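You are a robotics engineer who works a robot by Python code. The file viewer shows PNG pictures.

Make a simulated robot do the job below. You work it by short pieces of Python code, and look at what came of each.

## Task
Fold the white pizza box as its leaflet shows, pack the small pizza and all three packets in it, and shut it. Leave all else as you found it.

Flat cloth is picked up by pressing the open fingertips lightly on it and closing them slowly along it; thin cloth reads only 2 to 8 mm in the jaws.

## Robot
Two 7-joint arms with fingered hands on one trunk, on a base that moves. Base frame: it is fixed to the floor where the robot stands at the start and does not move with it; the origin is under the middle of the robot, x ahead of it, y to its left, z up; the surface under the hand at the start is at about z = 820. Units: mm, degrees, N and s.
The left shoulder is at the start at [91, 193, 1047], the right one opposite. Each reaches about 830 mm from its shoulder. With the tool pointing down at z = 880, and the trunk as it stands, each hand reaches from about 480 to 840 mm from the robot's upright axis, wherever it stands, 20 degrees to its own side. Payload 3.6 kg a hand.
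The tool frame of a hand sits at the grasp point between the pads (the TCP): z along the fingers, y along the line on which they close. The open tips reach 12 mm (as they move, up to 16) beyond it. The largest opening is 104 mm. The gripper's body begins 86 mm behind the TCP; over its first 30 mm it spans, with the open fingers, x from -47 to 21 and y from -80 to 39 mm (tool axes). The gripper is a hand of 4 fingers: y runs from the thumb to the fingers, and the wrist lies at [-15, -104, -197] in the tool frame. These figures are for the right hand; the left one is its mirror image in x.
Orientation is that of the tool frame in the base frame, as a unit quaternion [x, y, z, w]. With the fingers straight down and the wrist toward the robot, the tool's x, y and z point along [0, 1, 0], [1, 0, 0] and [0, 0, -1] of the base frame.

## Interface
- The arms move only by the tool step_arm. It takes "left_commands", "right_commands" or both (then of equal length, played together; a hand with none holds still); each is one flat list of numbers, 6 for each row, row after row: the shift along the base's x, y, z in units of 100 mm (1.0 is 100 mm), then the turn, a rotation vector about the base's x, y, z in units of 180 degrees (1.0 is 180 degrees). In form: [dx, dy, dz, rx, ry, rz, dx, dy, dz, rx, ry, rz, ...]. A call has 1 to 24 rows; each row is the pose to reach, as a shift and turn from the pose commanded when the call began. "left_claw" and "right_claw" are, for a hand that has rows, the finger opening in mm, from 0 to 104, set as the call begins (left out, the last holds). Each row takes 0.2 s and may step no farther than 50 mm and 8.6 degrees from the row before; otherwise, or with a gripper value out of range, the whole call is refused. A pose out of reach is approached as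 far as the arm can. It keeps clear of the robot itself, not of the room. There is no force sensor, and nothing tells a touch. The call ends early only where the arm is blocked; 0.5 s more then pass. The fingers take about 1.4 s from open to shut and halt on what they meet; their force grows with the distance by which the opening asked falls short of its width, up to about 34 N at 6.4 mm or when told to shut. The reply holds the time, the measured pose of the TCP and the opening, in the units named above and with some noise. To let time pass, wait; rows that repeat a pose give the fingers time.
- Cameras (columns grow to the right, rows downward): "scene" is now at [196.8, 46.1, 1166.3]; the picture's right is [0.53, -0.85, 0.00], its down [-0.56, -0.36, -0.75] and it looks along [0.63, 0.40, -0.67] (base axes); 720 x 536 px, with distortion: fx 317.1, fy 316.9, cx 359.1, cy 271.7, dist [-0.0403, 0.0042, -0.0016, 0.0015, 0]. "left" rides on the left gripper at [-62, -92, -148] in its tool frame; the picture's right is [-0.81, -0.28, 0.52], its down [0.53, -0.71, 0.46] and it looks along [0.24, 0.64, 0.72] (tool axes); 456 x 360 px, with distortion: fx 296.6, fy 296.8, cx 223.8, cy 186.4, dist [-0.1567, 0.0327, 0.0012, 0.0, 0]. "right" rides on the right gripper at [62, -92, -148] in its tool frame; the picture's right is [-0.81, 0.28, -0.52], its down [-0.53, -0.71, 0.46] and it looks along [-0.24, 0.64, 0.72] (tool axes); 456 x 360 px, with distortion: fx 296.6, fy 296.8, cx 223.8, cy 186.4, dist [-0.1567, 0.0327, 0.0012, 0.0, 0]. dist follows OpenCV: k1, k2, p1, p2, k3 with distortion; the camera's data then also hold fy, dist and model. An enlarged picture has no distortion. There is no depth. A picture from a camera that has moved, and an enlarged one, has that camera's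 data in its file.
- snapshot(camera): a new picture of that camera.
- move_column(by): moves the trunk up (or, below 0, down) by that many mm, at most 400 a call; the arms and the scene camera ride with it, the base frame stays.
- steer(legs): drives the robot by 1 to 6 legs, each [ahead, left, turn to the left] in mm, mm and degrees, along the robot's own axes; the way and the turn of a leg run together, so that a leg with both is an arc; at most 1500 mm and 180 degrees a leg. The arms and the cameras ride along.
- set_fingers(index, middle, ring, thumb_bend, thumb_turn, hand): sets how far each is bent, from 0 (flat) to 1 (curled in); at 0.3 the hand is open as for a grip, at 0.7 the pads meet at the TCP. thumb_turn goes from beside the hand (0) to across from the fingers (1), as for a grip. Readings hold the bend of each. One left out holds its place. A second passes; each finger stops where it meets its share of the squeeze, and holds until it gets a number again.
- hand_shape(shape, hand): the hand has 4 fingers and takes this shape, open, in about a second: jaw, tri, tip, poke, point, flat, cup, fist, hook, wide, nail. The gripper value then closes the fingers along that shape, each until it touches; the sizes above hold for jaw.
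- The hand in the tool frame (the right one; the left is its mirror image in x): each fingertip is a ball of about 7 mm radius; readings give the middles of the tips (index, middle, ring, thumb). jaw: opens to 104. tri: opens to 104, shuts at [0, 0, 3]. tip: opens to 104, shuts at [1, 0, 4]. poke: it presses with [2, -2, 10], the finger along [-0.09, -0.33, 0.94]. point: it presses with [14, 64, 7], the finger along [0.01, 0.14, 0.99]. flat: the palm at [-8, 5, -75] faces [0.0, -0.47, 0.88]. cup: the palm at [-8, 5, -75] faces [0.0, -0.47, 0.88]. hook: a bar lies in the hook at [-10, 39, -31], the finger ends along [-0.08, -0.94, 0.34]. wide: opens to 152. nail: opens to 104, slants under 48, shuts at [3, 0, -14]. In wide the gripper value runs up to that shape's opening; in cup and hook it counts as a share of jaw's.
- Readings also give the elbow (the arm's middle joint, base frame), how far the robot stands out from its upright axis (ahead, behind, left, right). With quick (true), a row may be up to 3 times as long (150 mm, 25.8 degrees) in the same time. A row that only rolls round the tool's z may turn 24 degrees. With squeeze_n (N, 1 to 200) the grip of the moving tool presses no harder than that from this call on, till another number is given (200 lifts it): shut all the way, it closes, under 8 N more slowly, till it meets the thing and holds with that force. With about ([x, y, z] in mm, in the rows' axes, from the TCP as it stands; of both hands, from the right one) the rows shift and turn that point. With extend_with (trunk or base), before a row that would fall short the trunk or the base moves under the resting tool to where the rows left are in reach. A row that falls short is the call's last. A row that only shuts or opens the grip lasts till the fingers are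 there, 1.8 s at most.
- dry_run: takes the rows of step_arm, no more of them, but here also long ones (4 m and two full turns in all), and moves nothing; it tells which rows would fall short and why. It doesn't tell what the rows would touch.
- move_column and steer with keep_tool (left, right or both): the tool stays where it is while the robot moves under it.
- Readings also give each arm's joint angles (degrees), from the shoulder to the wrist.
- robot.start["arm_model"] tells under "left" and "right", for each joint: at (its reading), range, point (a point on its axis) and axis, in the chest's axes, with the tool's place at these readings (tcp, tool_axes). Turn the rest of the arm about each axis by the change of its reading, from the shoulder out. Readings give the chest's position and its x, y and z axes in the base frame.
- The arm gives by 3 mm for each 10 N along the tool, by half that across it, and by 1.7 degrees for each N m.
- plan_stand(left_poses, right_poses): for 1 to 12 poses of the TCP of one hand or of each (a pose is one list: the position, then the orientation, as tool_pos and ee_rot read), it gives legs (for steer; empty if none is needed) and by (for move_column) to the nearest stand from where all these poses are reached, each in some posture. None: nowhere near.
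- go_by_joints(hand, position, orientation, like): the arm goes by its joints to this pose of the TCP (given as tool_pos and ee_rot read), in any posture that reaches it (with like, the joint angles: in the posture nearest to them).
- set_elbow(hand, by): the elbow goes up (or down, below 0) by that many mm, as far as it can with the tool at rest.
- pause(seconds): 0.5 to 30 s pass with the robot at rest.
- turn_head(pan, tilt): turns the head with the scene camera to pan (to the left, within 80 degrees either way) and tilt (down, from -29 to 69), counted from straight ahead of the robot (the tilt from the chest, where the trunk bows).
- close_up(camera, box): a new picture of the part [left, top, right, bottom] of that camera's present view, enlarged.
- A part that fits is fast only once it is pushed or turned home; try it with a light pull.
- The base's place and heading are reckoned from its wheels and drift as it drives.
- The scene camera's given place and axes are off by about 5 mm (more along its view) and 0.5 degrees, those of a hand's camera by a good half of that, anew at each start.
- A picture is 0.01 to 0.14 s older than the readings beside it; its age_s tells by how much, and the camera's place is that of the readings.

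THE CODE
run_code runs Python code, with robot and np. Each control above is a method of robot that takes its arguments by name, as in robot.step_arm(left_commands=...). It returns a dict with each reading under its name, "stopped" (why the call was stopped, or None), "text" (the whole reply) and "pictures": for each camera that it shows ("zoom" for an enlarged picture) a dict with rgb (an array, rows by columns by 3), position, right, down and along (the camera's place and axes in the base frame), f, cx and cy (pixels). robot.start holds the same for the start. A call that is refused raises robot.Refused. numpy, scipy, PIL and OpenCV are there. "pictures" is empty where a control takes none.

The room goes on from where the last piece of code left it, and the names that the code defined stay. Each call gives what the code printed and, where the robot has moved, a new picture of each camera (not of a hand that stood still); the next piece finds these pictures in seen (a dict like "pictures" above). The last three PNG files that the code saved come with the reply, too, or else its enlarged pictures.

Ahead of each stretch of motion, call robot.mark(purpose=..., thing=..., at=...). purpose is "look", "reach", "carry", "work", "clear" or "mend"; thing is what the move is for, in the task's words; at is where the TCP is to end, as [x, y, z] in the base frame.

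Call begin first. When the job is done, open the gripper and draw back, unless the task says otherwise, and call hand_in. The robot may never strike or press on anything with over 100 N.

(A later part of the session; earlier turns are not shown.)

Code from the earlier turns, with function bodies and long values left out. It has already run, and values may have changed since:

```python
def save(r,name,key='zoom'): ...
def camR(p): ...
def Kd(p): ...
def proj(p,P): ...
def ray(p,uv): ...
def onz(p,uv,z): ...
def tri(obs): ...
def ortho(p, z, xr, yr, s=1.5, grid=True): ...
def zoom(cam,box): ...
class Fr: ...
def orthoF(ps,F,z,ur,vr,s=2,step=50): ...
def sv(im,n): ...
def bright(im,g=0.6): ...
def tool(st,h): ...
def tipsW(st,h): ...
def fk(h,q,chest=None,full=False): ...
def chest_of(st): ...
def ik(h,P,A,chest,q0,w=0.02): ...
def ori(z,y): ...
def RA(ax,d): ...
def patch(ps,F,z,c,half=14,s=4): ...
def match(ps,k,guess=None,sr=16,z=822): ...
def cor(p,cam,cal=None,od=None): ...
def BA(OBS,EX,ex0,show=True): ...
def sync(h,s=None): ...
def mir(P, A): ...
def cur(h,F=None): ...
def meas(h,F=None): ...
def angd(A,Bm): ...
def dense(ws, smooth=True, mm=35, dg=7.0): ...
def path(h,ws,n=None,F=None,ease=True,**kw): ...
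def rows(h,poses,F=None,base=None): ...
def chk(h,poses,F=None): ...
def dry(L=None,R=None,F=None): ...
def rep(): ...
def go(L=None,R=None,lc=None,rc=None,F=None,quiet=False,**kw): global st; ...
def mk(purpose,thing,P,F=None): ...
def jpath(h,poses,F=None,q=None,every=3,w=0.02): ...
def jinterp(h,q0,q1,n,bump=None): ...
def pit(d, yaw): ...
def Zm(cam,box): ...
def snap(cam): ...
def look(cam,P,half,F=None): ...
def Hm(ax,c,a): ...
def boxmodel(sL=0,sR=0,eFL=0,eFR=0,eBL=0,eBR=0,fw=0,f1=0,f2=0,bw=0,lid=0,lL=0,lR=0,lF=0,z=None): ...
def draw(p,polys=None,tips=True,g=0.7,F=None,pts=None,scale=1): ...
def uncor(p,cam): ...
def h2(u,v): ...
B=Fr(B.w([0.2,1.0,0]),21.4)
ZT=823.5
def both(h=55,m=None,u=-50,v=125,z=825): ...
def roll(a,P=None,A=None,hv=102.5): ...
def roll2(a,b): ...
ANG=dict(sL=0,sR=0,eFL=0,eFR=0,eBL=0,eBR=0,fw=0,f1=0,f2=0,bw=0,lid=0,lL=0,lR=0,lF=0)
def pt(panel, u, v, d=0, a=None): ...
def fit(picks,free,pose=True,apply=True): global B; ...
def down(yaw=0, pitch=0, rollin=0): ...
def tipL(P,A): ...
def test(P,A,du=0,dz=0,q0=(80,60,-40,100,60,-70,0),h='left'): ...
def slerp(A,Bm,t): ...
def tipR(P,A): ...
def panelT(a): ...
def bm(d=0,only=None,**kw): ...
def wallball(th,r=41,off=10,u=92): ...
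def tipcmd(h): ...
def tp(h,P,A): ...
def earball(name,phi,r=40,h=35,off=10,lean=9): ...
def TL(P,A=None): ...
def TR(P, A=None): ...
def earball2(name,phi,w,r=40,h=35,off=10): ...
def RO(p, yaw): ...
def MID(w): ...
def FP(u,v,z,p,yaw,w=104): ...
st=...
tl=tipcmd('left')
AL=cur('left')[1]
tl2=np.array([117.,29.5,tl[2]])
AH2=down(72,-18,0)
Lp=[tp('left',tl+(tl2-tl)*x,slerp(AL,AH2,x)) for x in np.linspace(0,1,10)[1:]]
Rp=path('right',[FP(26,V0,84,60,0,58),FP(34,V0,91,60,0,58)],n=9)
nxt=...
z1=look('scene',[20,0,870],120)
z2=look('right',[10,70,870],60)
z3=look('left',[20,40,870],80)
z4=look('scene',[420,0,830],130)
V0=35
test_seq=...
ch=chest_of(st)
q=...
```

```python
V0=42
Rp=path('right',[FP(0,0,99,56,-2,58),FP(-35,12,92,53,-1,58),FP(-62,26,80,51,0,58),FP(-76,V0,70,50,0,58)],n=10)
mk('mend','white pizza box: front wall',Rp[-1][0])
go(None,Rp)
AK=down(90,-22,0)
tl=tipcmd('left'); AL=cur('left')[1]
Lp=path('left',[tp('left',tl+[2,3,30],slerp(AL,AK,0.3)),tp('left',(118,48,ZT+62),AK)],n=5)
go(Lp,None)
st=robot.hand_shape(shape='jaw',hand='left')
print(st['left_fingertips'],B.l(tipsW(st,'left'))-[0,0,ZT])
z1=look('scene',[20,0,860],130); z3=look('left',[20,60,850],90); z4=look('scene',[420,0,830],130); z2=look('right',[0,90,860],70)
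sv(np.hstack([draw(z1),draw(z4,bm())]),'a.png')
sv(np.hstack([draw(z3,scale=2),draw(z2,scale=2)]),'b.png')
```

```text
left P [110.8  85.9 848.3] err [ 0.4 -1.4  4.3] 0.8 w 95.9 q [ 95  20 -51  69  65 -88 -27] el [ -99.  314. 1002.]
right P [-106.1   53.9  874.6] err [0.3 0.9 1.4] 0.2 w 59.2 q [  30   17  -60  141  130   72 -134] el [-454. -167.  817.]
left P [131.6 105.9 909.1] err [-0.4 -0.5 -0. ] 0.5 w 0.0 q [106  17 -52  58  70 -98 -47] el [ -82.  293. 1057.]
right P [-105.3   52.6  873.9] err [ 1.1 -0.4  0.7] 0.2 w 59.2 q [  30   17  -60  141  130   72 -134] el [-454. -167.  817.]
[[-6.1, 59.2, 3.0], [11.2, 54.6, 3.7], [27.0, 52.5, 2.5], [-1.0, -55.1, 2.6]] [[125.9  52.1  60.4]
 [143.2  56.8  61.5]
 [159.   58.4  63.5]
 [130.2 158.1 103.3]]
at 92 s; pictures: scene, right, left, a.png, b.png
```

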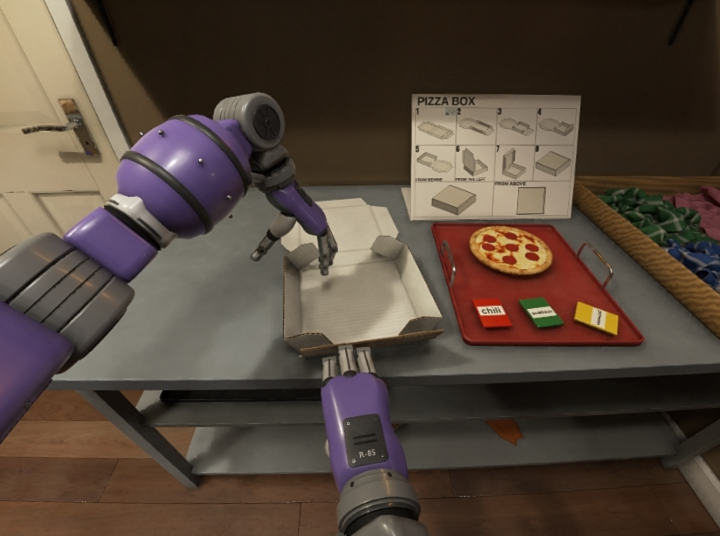

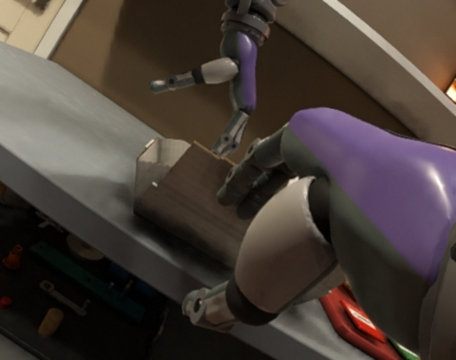

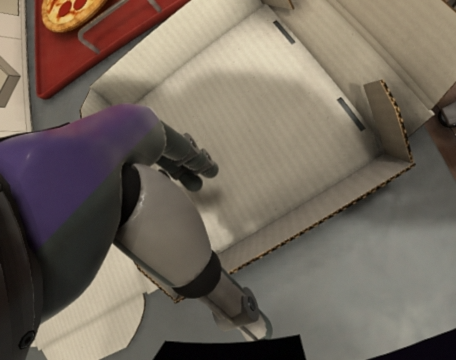

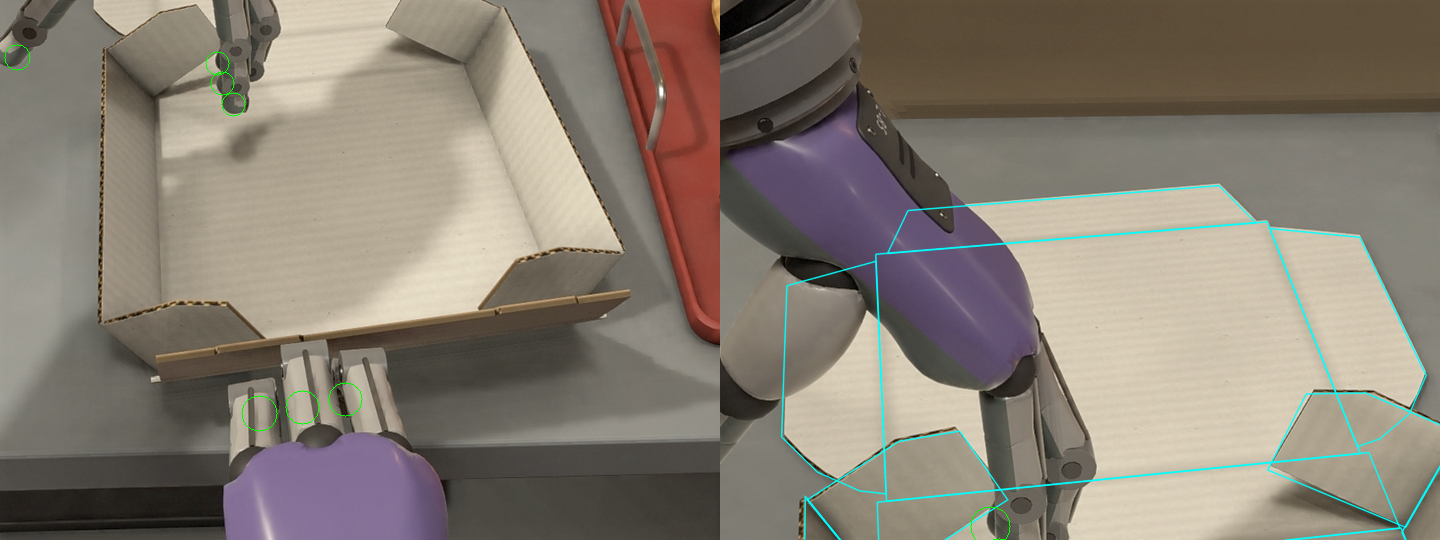

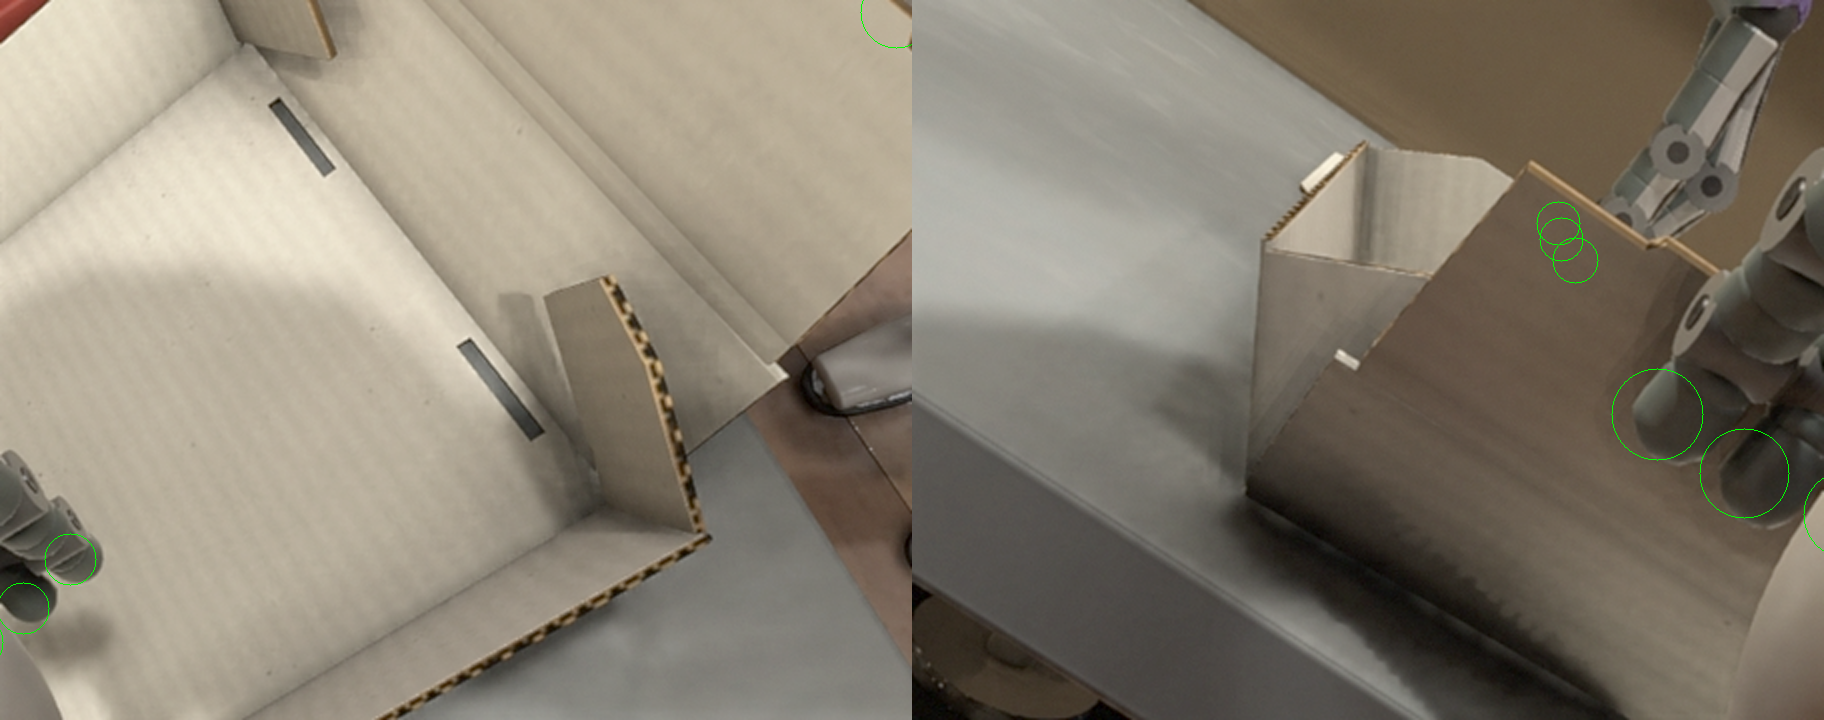

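```python
ANG.update(fw=50,f1=5,f2=3,eFL=76,eFR=78)
fit([(z1,(105,50),('sL',210.5,153.5,1.5)),(z1,(101,321),('sL',1,153.5,1.5)),(z1,(622,250),('sR',1,-153.5,1.5)),(z1,(503,8),('sR',210.5,-153.5,1.5)),
     (z1,(226,303),('eFL',-58,142,1.5)),(z1,(517,261),('eFR',-58,-142,1.5)),(z1,(156,356),('f2',-108.5,96.5,0)),(z1,(628,290),('f2',-108.5,-96.5,0)),(z1,(150,378),('fw',-53,103.5,0)),
     (z4,(499,184),('lF',512,-81)),(z4,(639,235),('lR',445.5,-141)),(z3,(355,270),('sL',1,153.5,1.5)),(z3,(265,220),('floor',7.5,75)),(z3,(135,52),('floor',7.5,-75))],['sL','sR','fw','f2','eFL','eFR'])
IDX=np.array([-6,59,3.])
def LI(P,A): return np.array(P,float)-A@IDX,A
Lp=path('left',[LI((110,50,ZT+22),AK),LI((110,50,ZT+0.5),AK)],n=6)
mk('reach','white pizza box: floor and left wall',Lp[-1][0])
go(Lp,None,lc=104)
print(B.l(tipsW(st,'left'))-[0,0,ZT])
st=robot.set_fingers(thumb_bend=0.66,hand='left')
print(st['left_bend'],st['left_fingertips'],B.l(tipsW(st,'left'))-[0,0,ZT]); rep()
z1=look('scene',[60,90,850],80); z3=look('left',[40,80,850],90); z2=look('right',[0,90,860],70)
sv(draw(z1,bm(sL=90)),'a.png')
sv(np.hstack([draw(z3,bm(sL=90),scale=2),draw(z2,bm(3,sL=90),scale=2)]),'b.png')
```

```text
shift [-0.1 -0.5  0.1] {'sL': np.float64(64.8), 'sR': np.float64(65.9), 'fw': np.float64(54.9), 'f2': np.float64(2.8), 'eFL': np.float64(81.5), 'eFR': np.float64(83.3)} res [2.  2.  2.3 1.1 0.8 1.3 1.1 1.5 0.3 0.7 0.9 0.8 1.3 1.7]
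left P [116.8 101.6 854.2] err [ 0.8 -1.9  5.3] 1.3 w 100.1 q [ 98  19 -54  64  69 -92 -45] el [ -92.  306. 1022.]
right P [-105.8   53.1  874. ] err [ 0.4 -0.5  0.8] 0.2 w 59.2 q [  30   17  -60  140  130   72 -134] el [-456. -171.  819.]
[[111.2  47.3   6.8]
 [128.   51.    7.6]
 [144.5  46.8   9.1]
 [116.1 157.6  49.7]]
[0.31, 0.31, 0.3, 0.69, 0.99] [[-6.1, 59.2, 3.0], [11.1, 57.5, 3.0], [27.3, 59.1, 0.9], [-5.5, -5.9, 0.6]] [[110.8  49.4   7.1]
 [128.   51.    7.8]
 [144.2  48.9   9.3]
 [111.  109.5  32.3]]
left P [116.5 103.8 854.3] err [0.5 0.2 5.4] 1.4 w 50.0 q [ 98  19 -54  64  69 -92 -45] el [ -93.  306. 1024.]
right P [-106.1   54.1  875. ] err [0.1 0.5 1.8] 0.1 w 59.2 q [  30   17  -60  140  130   72 -134] el [-456. -169.  817.]
at 95 s; pictures: scene, left, a.png, b.png
```

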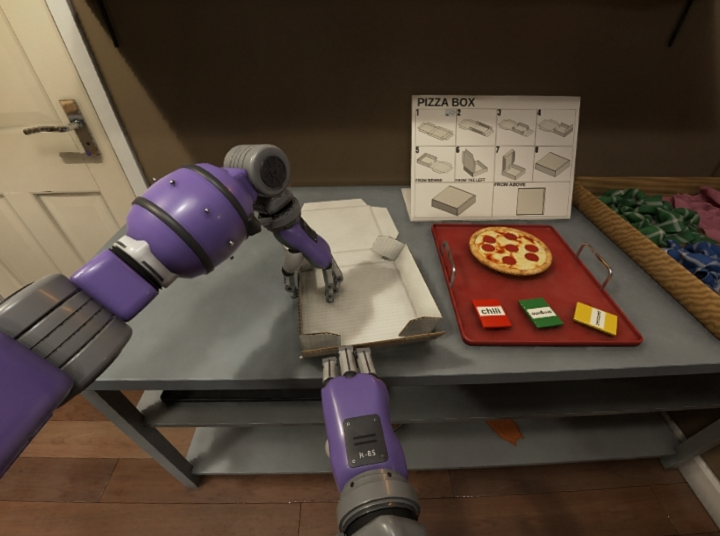

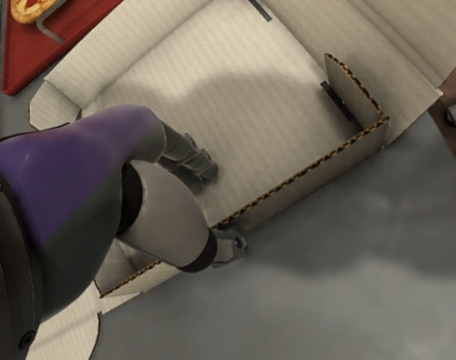

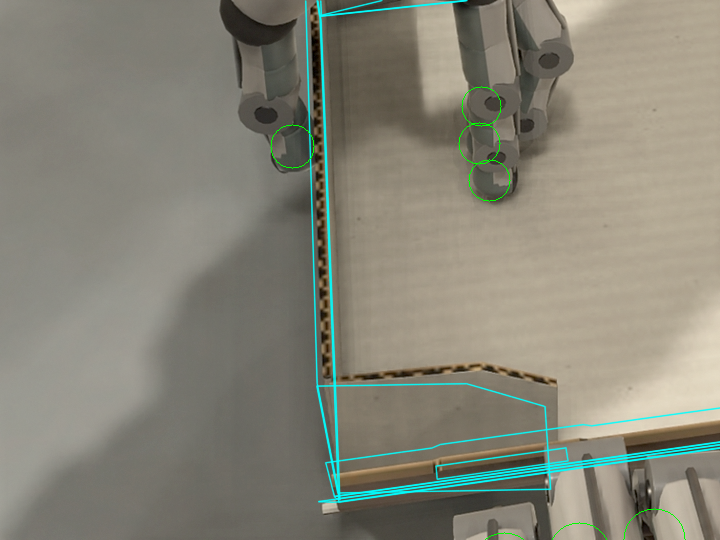

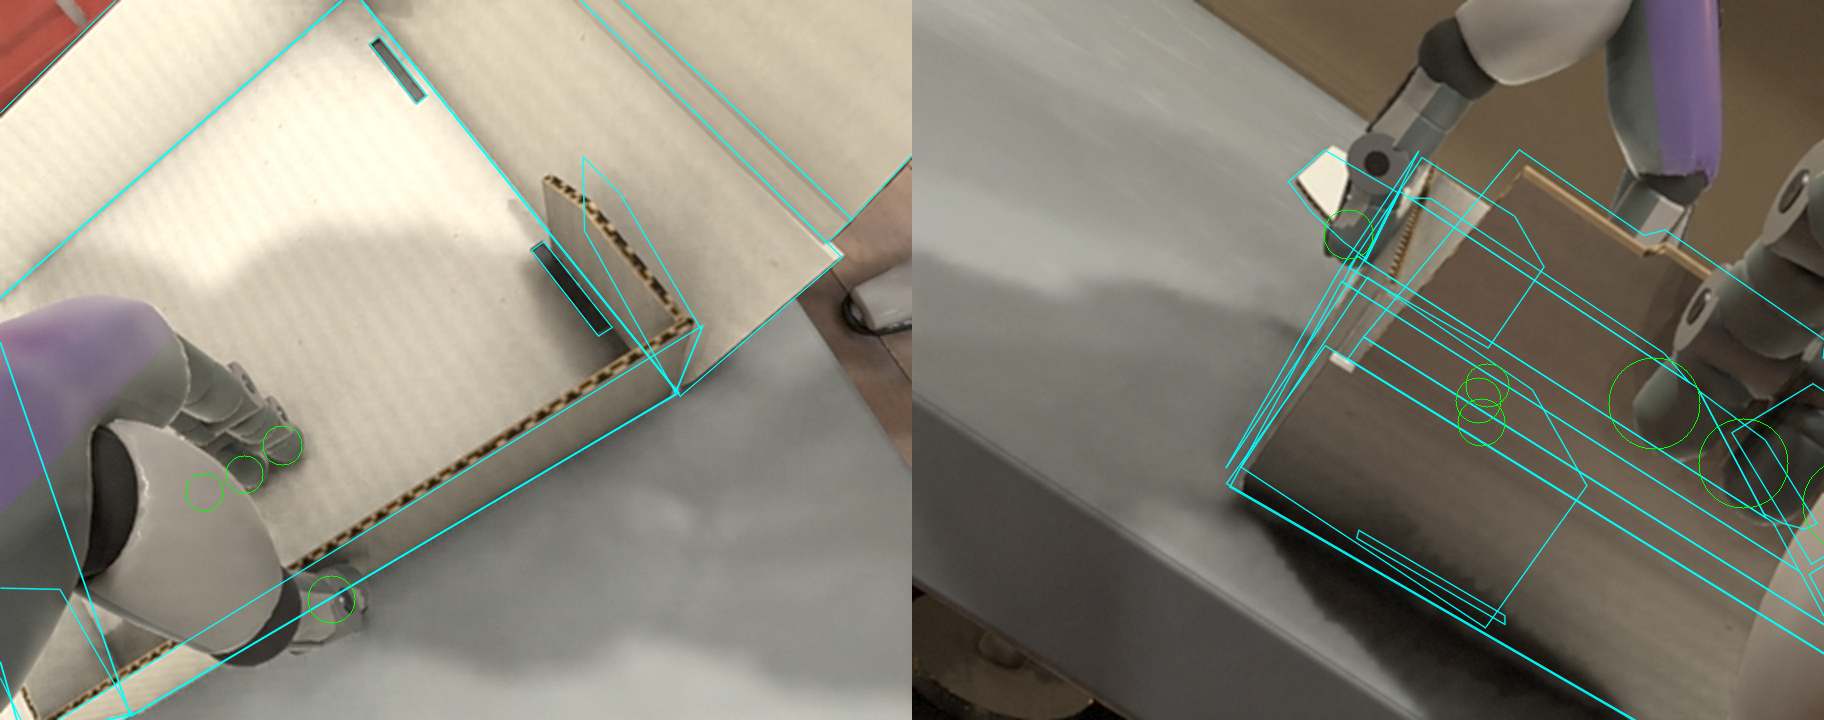

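```python
st=robot.set_fingers(thumb_bend=0.64,hand='left'); print(st['left_bend'],B.l(tipsW(st,'left'))[3]-[0,0,ZT])
ANG.update(sL=90,eFL=90)
V0=44
Rp=path('right',[FP(-52,V0,84,52,0,58),FP(-22,V0,94,55,0,58),FP(3,V0,95,57,0,58),FP(22,V0,89,59,0,58)],n=10)
mk('work','white pizza box: front wall and inner wall',Rp[-1][0])
go(None,Rp)
print(B.l(tipsW(st,'right'))-[0,0,ZT],B.l(tipsW(st,'left'))-[0,0,ZT])
z1=look('scene',[20,0,860],130); z3=look('left',[20,60,860],80); z2=look('right',[0,90,860],70)
m=bm(3,fw=92,f1=25,f2=20,eFR=95)
sv(draw(z1,m),'a.png')
sv(np.hstack([draw(z3,m,scale=2),draw(z2,None,scale=2)]),'b.png')
```

```text
[0.31, 0.32, 0.3, 0.62, 0.97] [110.7 112.7  33.6]
left P [117.6 102.1 854.4] err [ 1.6 -1.5  5.5] 1.4 w 57.6 q [ 99  19 -54  64  69 -92 -45] el [ -91.  306. 1022.]
right P [-12.   56.5 899.4] err [-0.8  1.5  2.2] 0.4 w 58.3 q [  50    8  -49  130  156   83 -142] el [-338. -142.  834.]
[[ 20.7  62.2  90.2]
 [ 20.7  44.2  91.6]
 [ 20.5  28.2  95.3]
 [-42.3  56.4  53.1]] [[111.9  47.8   7.1]
 [128.9  49.3   8.3]
 [145.3  47.2   9.4]
 [109.5 115.8  34.1]]
at 99 s; pictures: scene, right, left, a.png, b.png
```

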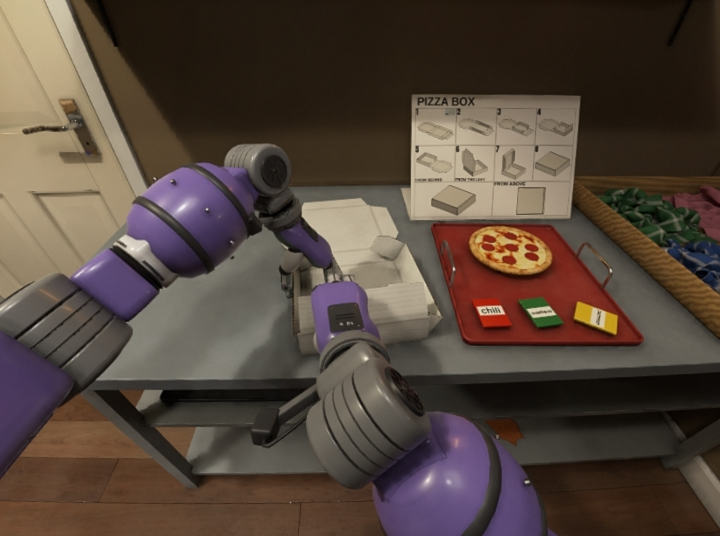

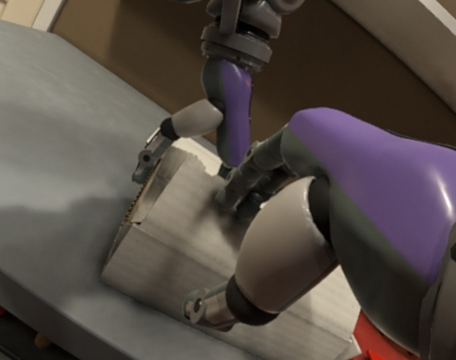

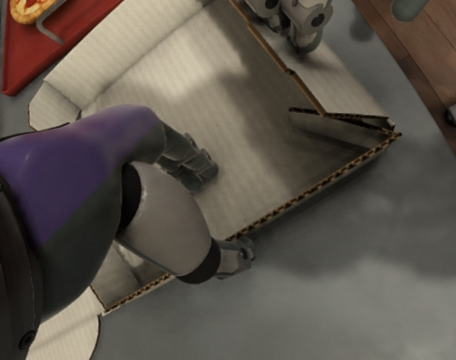

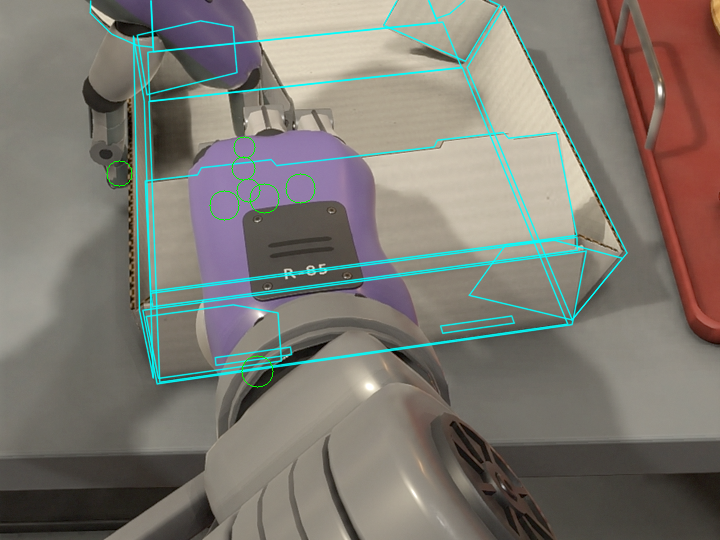

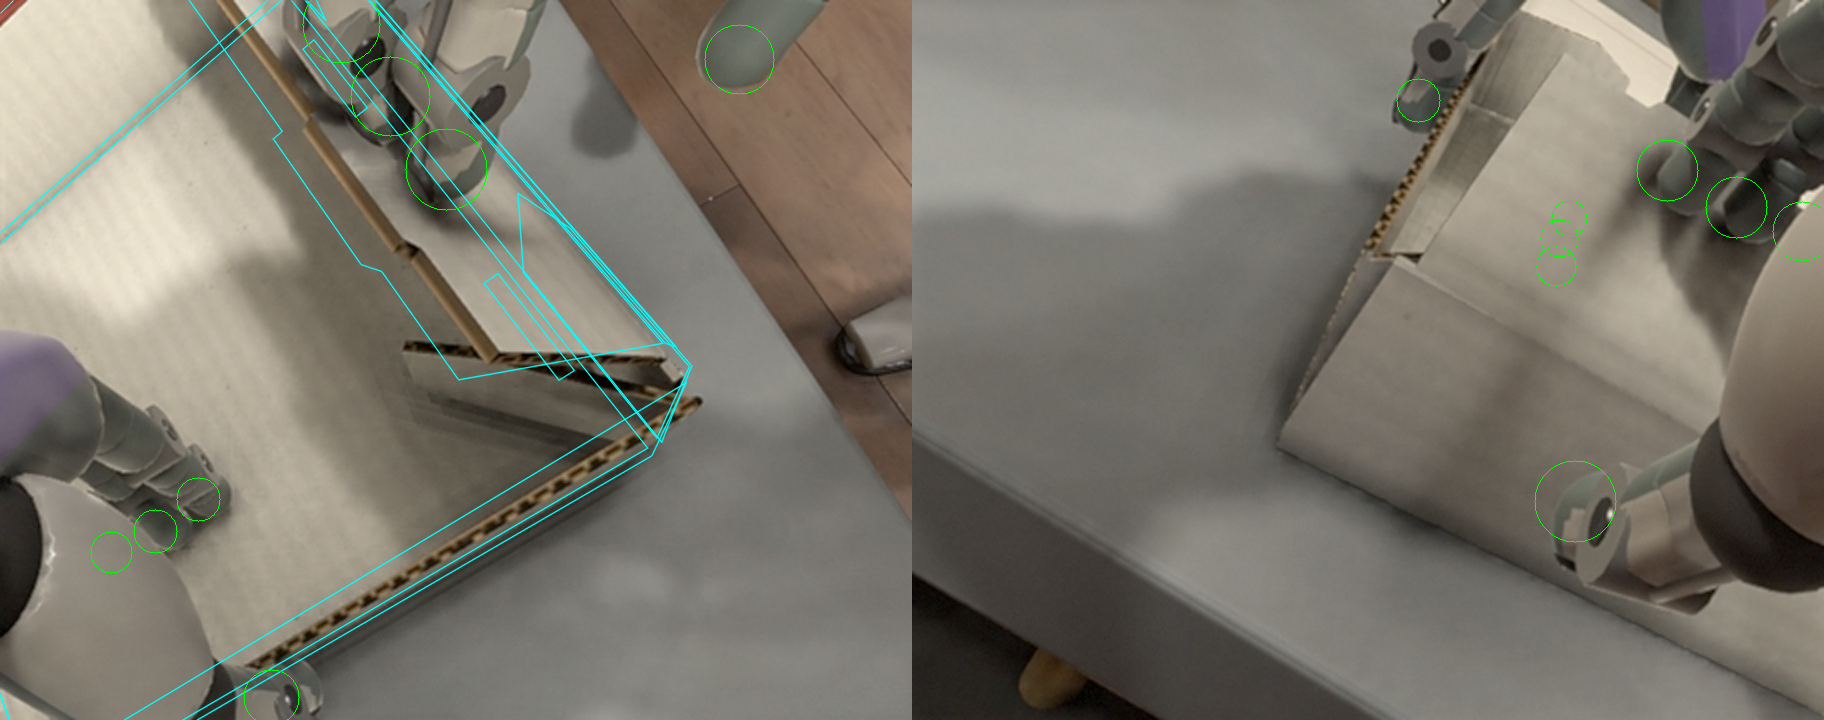

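```python
Rp=path('right',[FP(31,V0,83,60,0,58),FP(37,V0,73,60,0,58)],n=5)
go(None,Rp)
print(B.l(tipsW(st,'right'))-[0,0,ZT],B.l(tipsW(st,'left'))-[0,0,ZT])
def views(m=None,m2=None):
    global z1,z2,z3
    z1=look('scene',[20,-30,860],110); z3=look('left',[20,60,860],70); z2=look('right',[10,80,860],60)
    sv(draw(z1,m),'a.png')
    sv(np.hstack([draw(z3,m2,scale=2),draw(z2,m2,scale=2)]),'b.png')
views()
```

```text
left P [117.6 102.7 854.3] err [ 1.6 -0.9  5.4] 1.5 w 59.1 q [ 99  19 -54  64  69 -92 -45] el [ -91.  309. 1019.]
right P [  3.6  55.7 885.9] err [0.  0.7 4.1] 0.6 w 61.3 q [  51    8  -49  126  157   81 -141] el [-332. -142.  837.]
[[ 41.3  63.3  79.8]
 [ 37.1  44.3  78. ]
 [ 36.2  27.3  81.5]
 [-27.   55.6  40.1]] [[111.9  48.3   7.1]
 [128.9  49.9   8.3]
 [145.3  47.7   9.4]
 [109.4 118.6  34.5]]
at 100 s; pictures: scene, right, a.png, b.png
```

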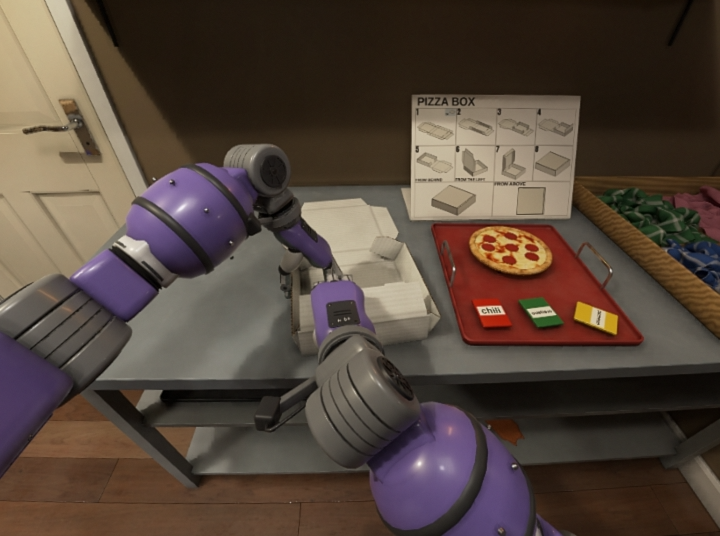

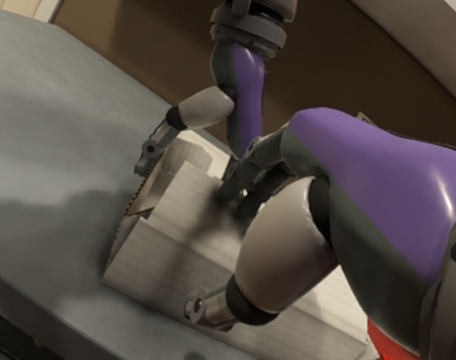

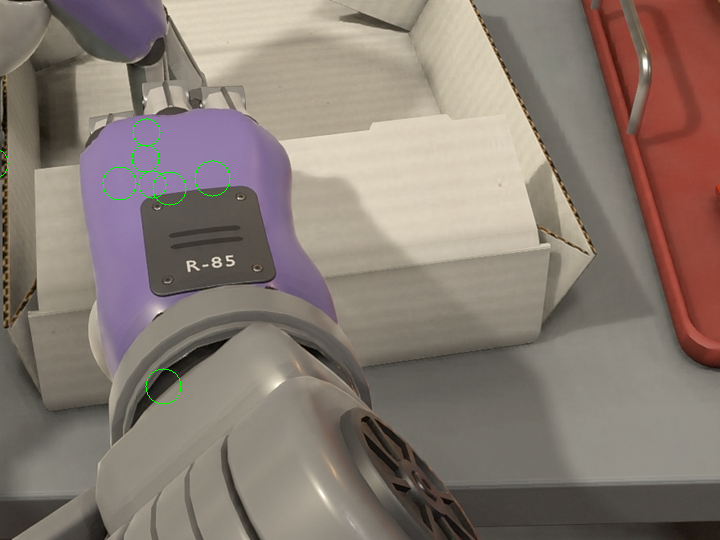

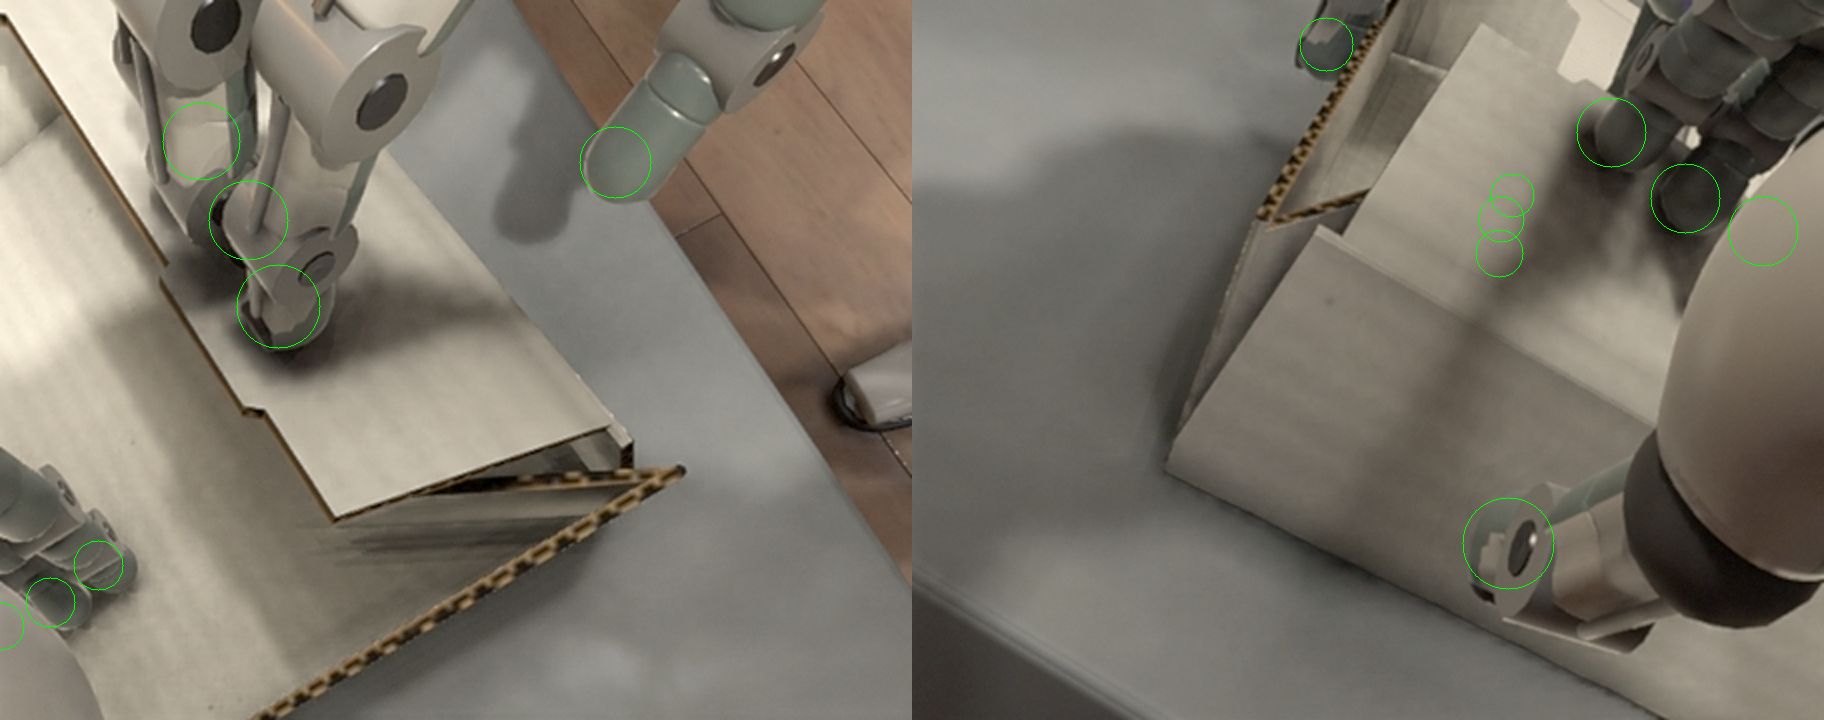

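```python
ANG.update(fw=101,f1=25,f2=25,sL=80,eFL=145,eFR=135)
fit([(z1,(6,327),('sL',1,153.5,1.5)),(z1,(593,253),('sR',1,-153.5,1.5)),(z1,(29,318),('fw',-53,103.5,3)),(z1,(550,247),('fw',-53,-103.5,3)),(z1,(35,170),('f2',-108.5,96.5,3)),(z1,(502,116),('f2',-108.5,-96.5,3)),
     (z1,(47,409),('fw',-3,101,3)),(z1,(537,341),('fw',-3,-101,3)),
     (z3,(341,235),('sL',1,153.5,1.5)),(z3,(168,257),('f2',-108.5,96.5,3)),(z3,(317,221),('fw',-53,103.5,3)),
     (z2,((1317-912)/2,116),('fw',-53,103.5,3)),(z2,((1482-912)/2,12),('f2',-108.5,96.5,3)),(z2,((1263-912)/2,107),('sL',1,153.5,1.5))],['sL','sR','fw','f2'])
print(pt('f2',-108.5,96.5)-[0,0,ZT],pt('f2',-59.5,96.5)-[0,0,ZT],pt('fw',-53,96.5)-[0,0,ZT]); print(B.l(tipsW(st,'right'))-[0,0,ZT])
for n,s in(('eFL',1),('eFR',-1)): print(pt(n,-38,152*s)-[0,0,ZT],pt(n,-58,142*s)-[0,0,ZT])
views(bm(3),bm(3))
```

```text
shift [ 0.5  0.4 -0. ] {'sL': np.float64(80.5), 'sR': np.float64(70.6), 'fw': np.float64(96.4), 'f2': np.float64(34.9)} res [1.7 1.  1.6 0.8 1.5 1.  0.7 1.8 2.6 3.1 4.2 2.1 2.  1.6]
[54.3 96.5 77.3] [ 9.4 96.5 57.6] [ 6.2 96.5 52.3]
[[ 40.9  62.9  79.8]
 [ 36.6  43.9  78. ]
 [ 35.8  26.9  81.5]
 [-27.4  55.2  40.1]]
[33.1 88.8 52.2] [49.5 75.8 44.2]
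[ 28.8 -93.2  55.5] [ 42.9 -76.5  50.8]
at 100 s; pictures: a.png, b.png
```

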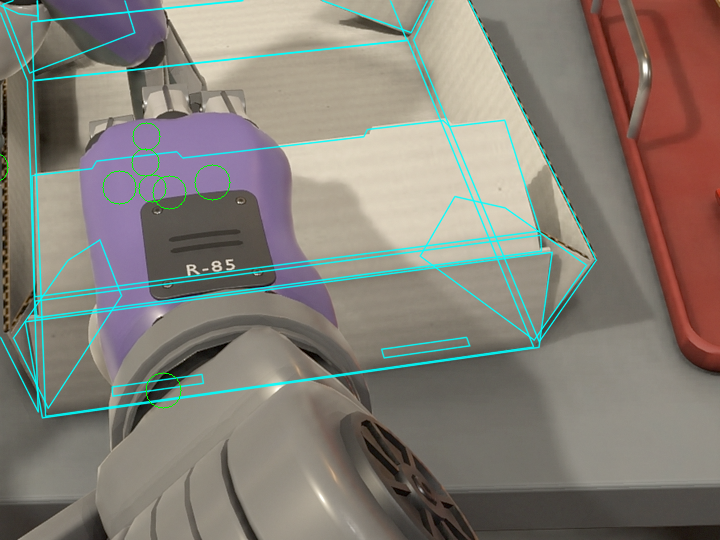

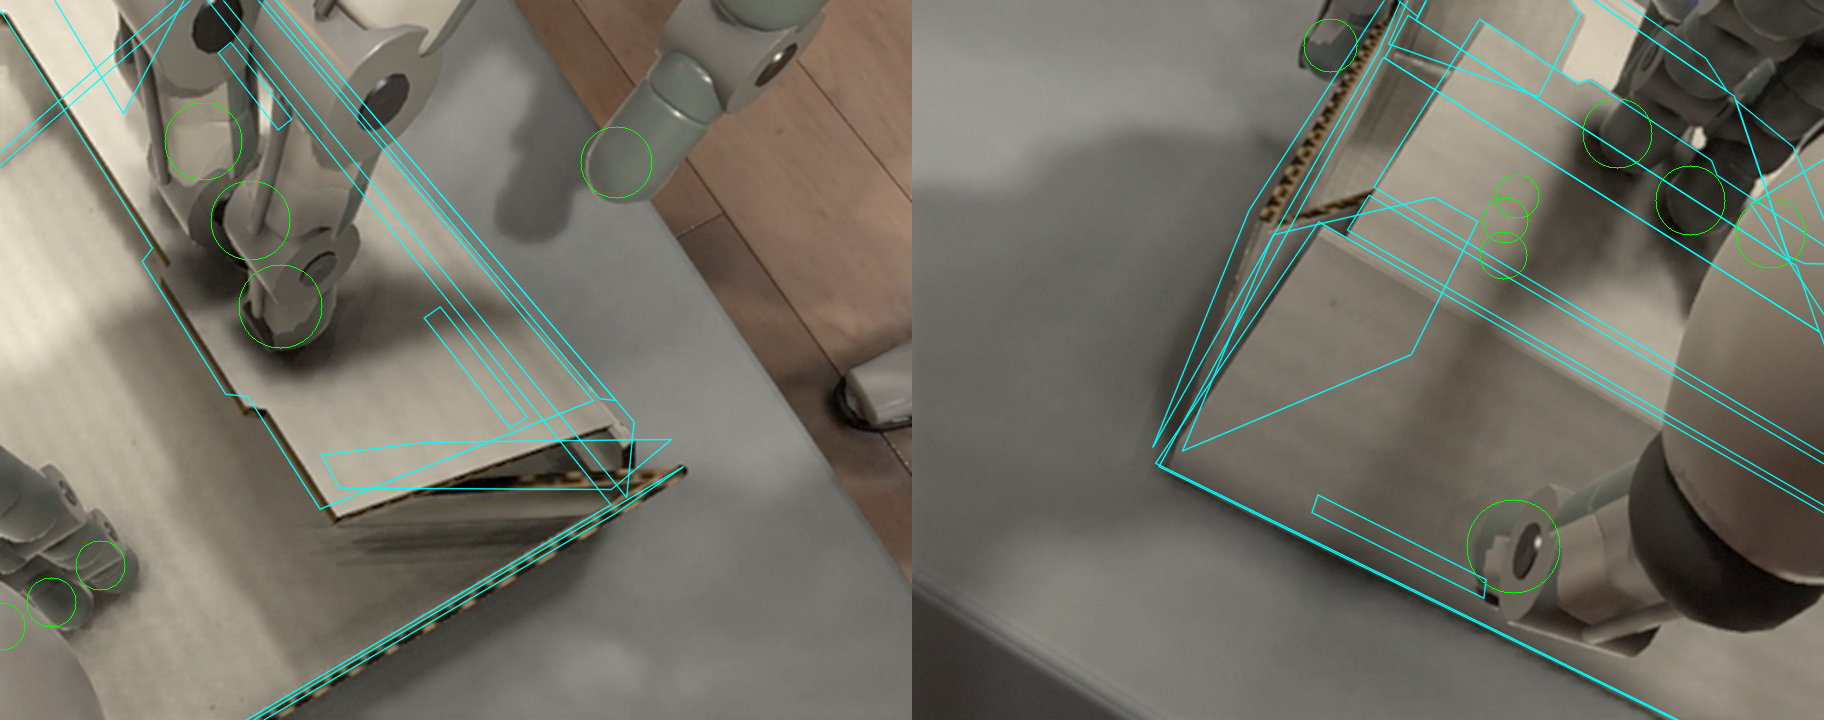

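```python
Rp=path('right',[FP(28,V0,69,60,0,58)],n=4)
go(None,Rp)
print(B.l(tipsW(st,'right'))-[0,0,ZT],B.l(tipsW(st,'left'))[3]-[0,0,ZT])
views()
```

```text
left P [117.2 102.3 854.3] err [ 1.6 -0.9  5.4] 1.5 w 59.0 q [ 99  19 -54  64  69 -92 -45] el [ -91.  309. 1019.]
right P [ -3.5  55.  882.8] err [ 1.9 -0.   5. ] 0.7 w 60.0 q [  50    8  -50  127  156   81 -141] el [-346. -147.  834.]
[[ 30.6  60.7  74.8]
 [ 32.   44.1  75.5]
 [ 29.1  26.6  78.5]
 [-34.   54.9  36.9]] [109.  118.3  34.5]
at 101 s; pictures: scene, right, a.png, b.png
```

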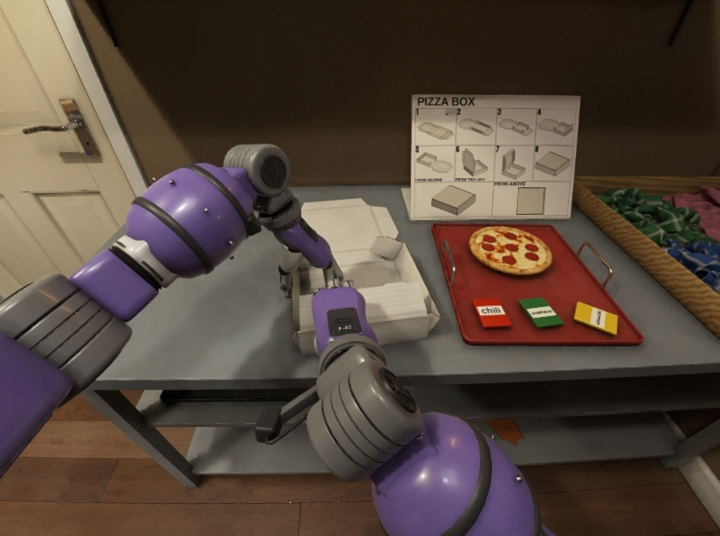

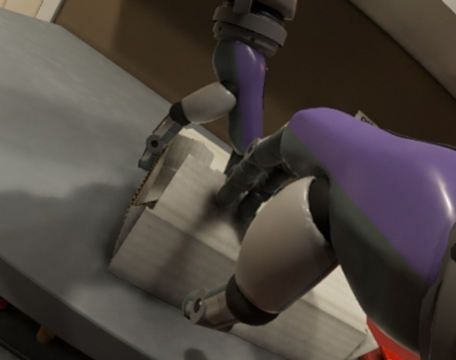

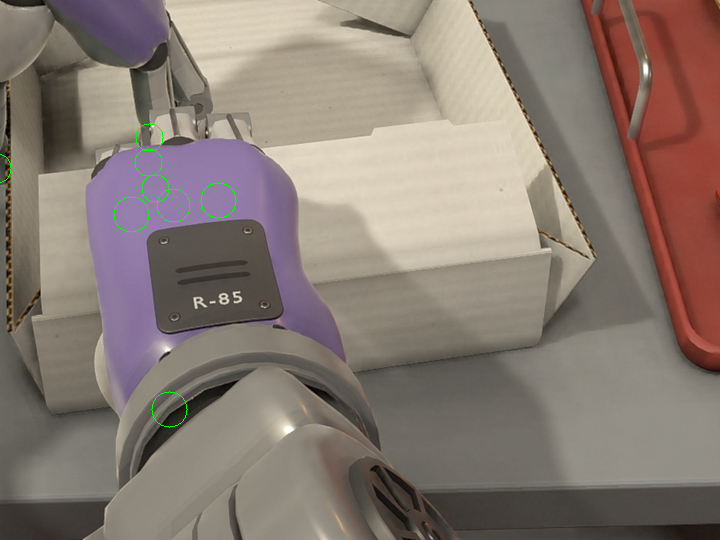

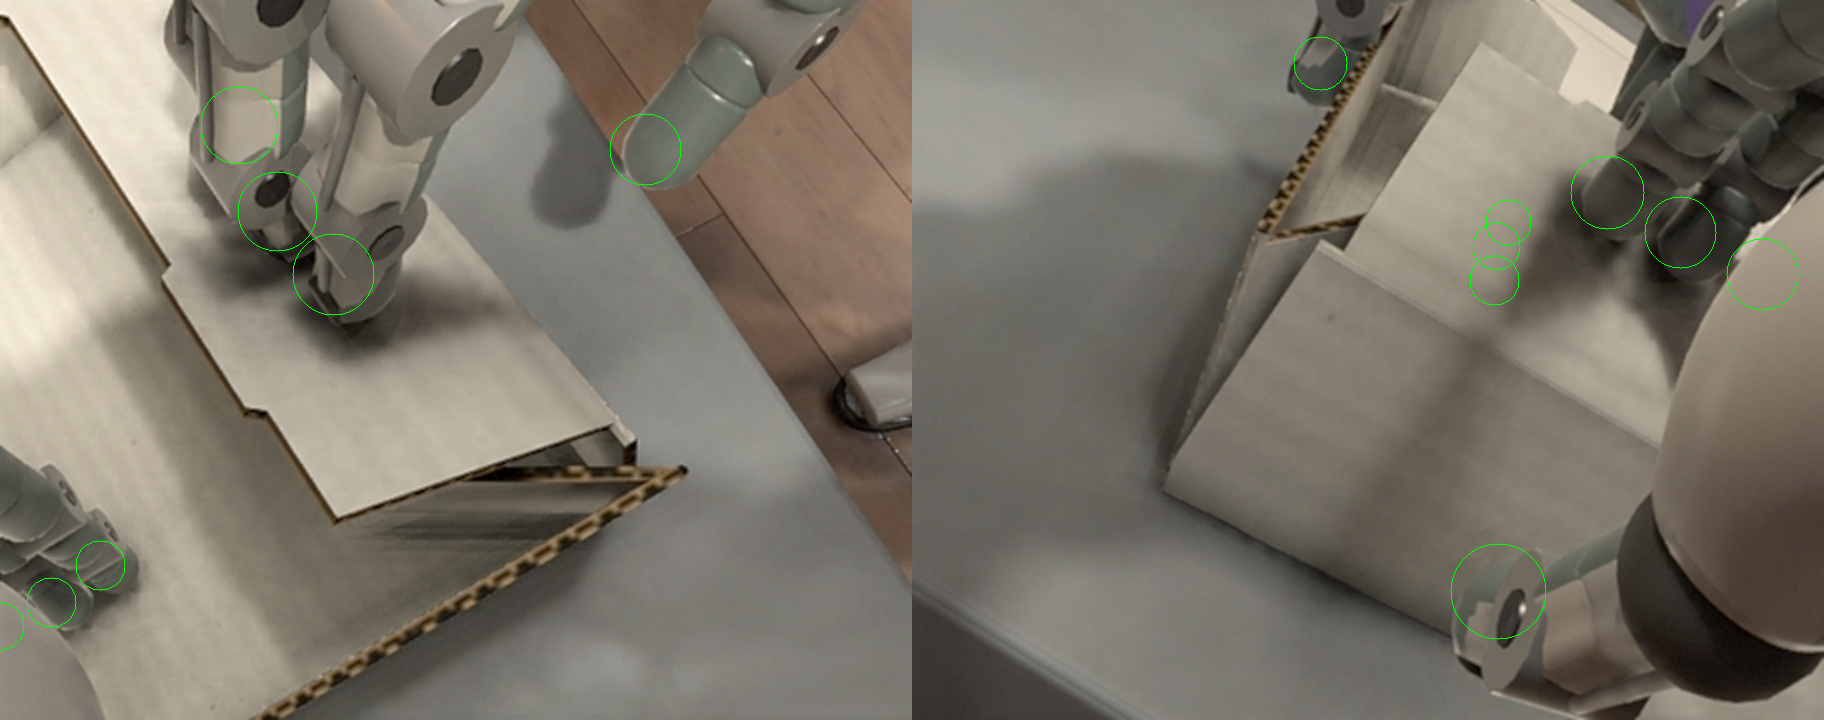

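```python
Rp=path('right',[FP(36,V0,80,60,0,58),FP(44,V0,81,60,0,58),FP(50,V0,71,60,0,58),FP(50,V0,62,60,0,58)],n=8)
go(None,Rp)
print(B.l(tipsW(st,'right'))-[0,0,ZT],B.l(tipsW(st,'left'))[3]-[0,0,ZT])
views()
```

```text
left P [117.2 102.6 854.1] err [ 1.7 -0.6  5.2] 1.5 w 59.1 q [ 99  19 -54  64  69 -92 -45] el [ -91.  309. 1019.]
right P [ 17.4  55.1 876. ] err [0.8 0.1 5.2] 0.8 w 61.2 q [  52    8  -48  122  157   78 -140] el [-332. -144.  835.]
[[ 51.5  60.9  68. ]
 [ 52.8  44.2  68.7]
 [ 50.   26.8  71.7]
 [-13.1  55.   30. ]] [109.9 118.3  34.2]
at 104 s; pictures: scene, right, a.png, b.png
```

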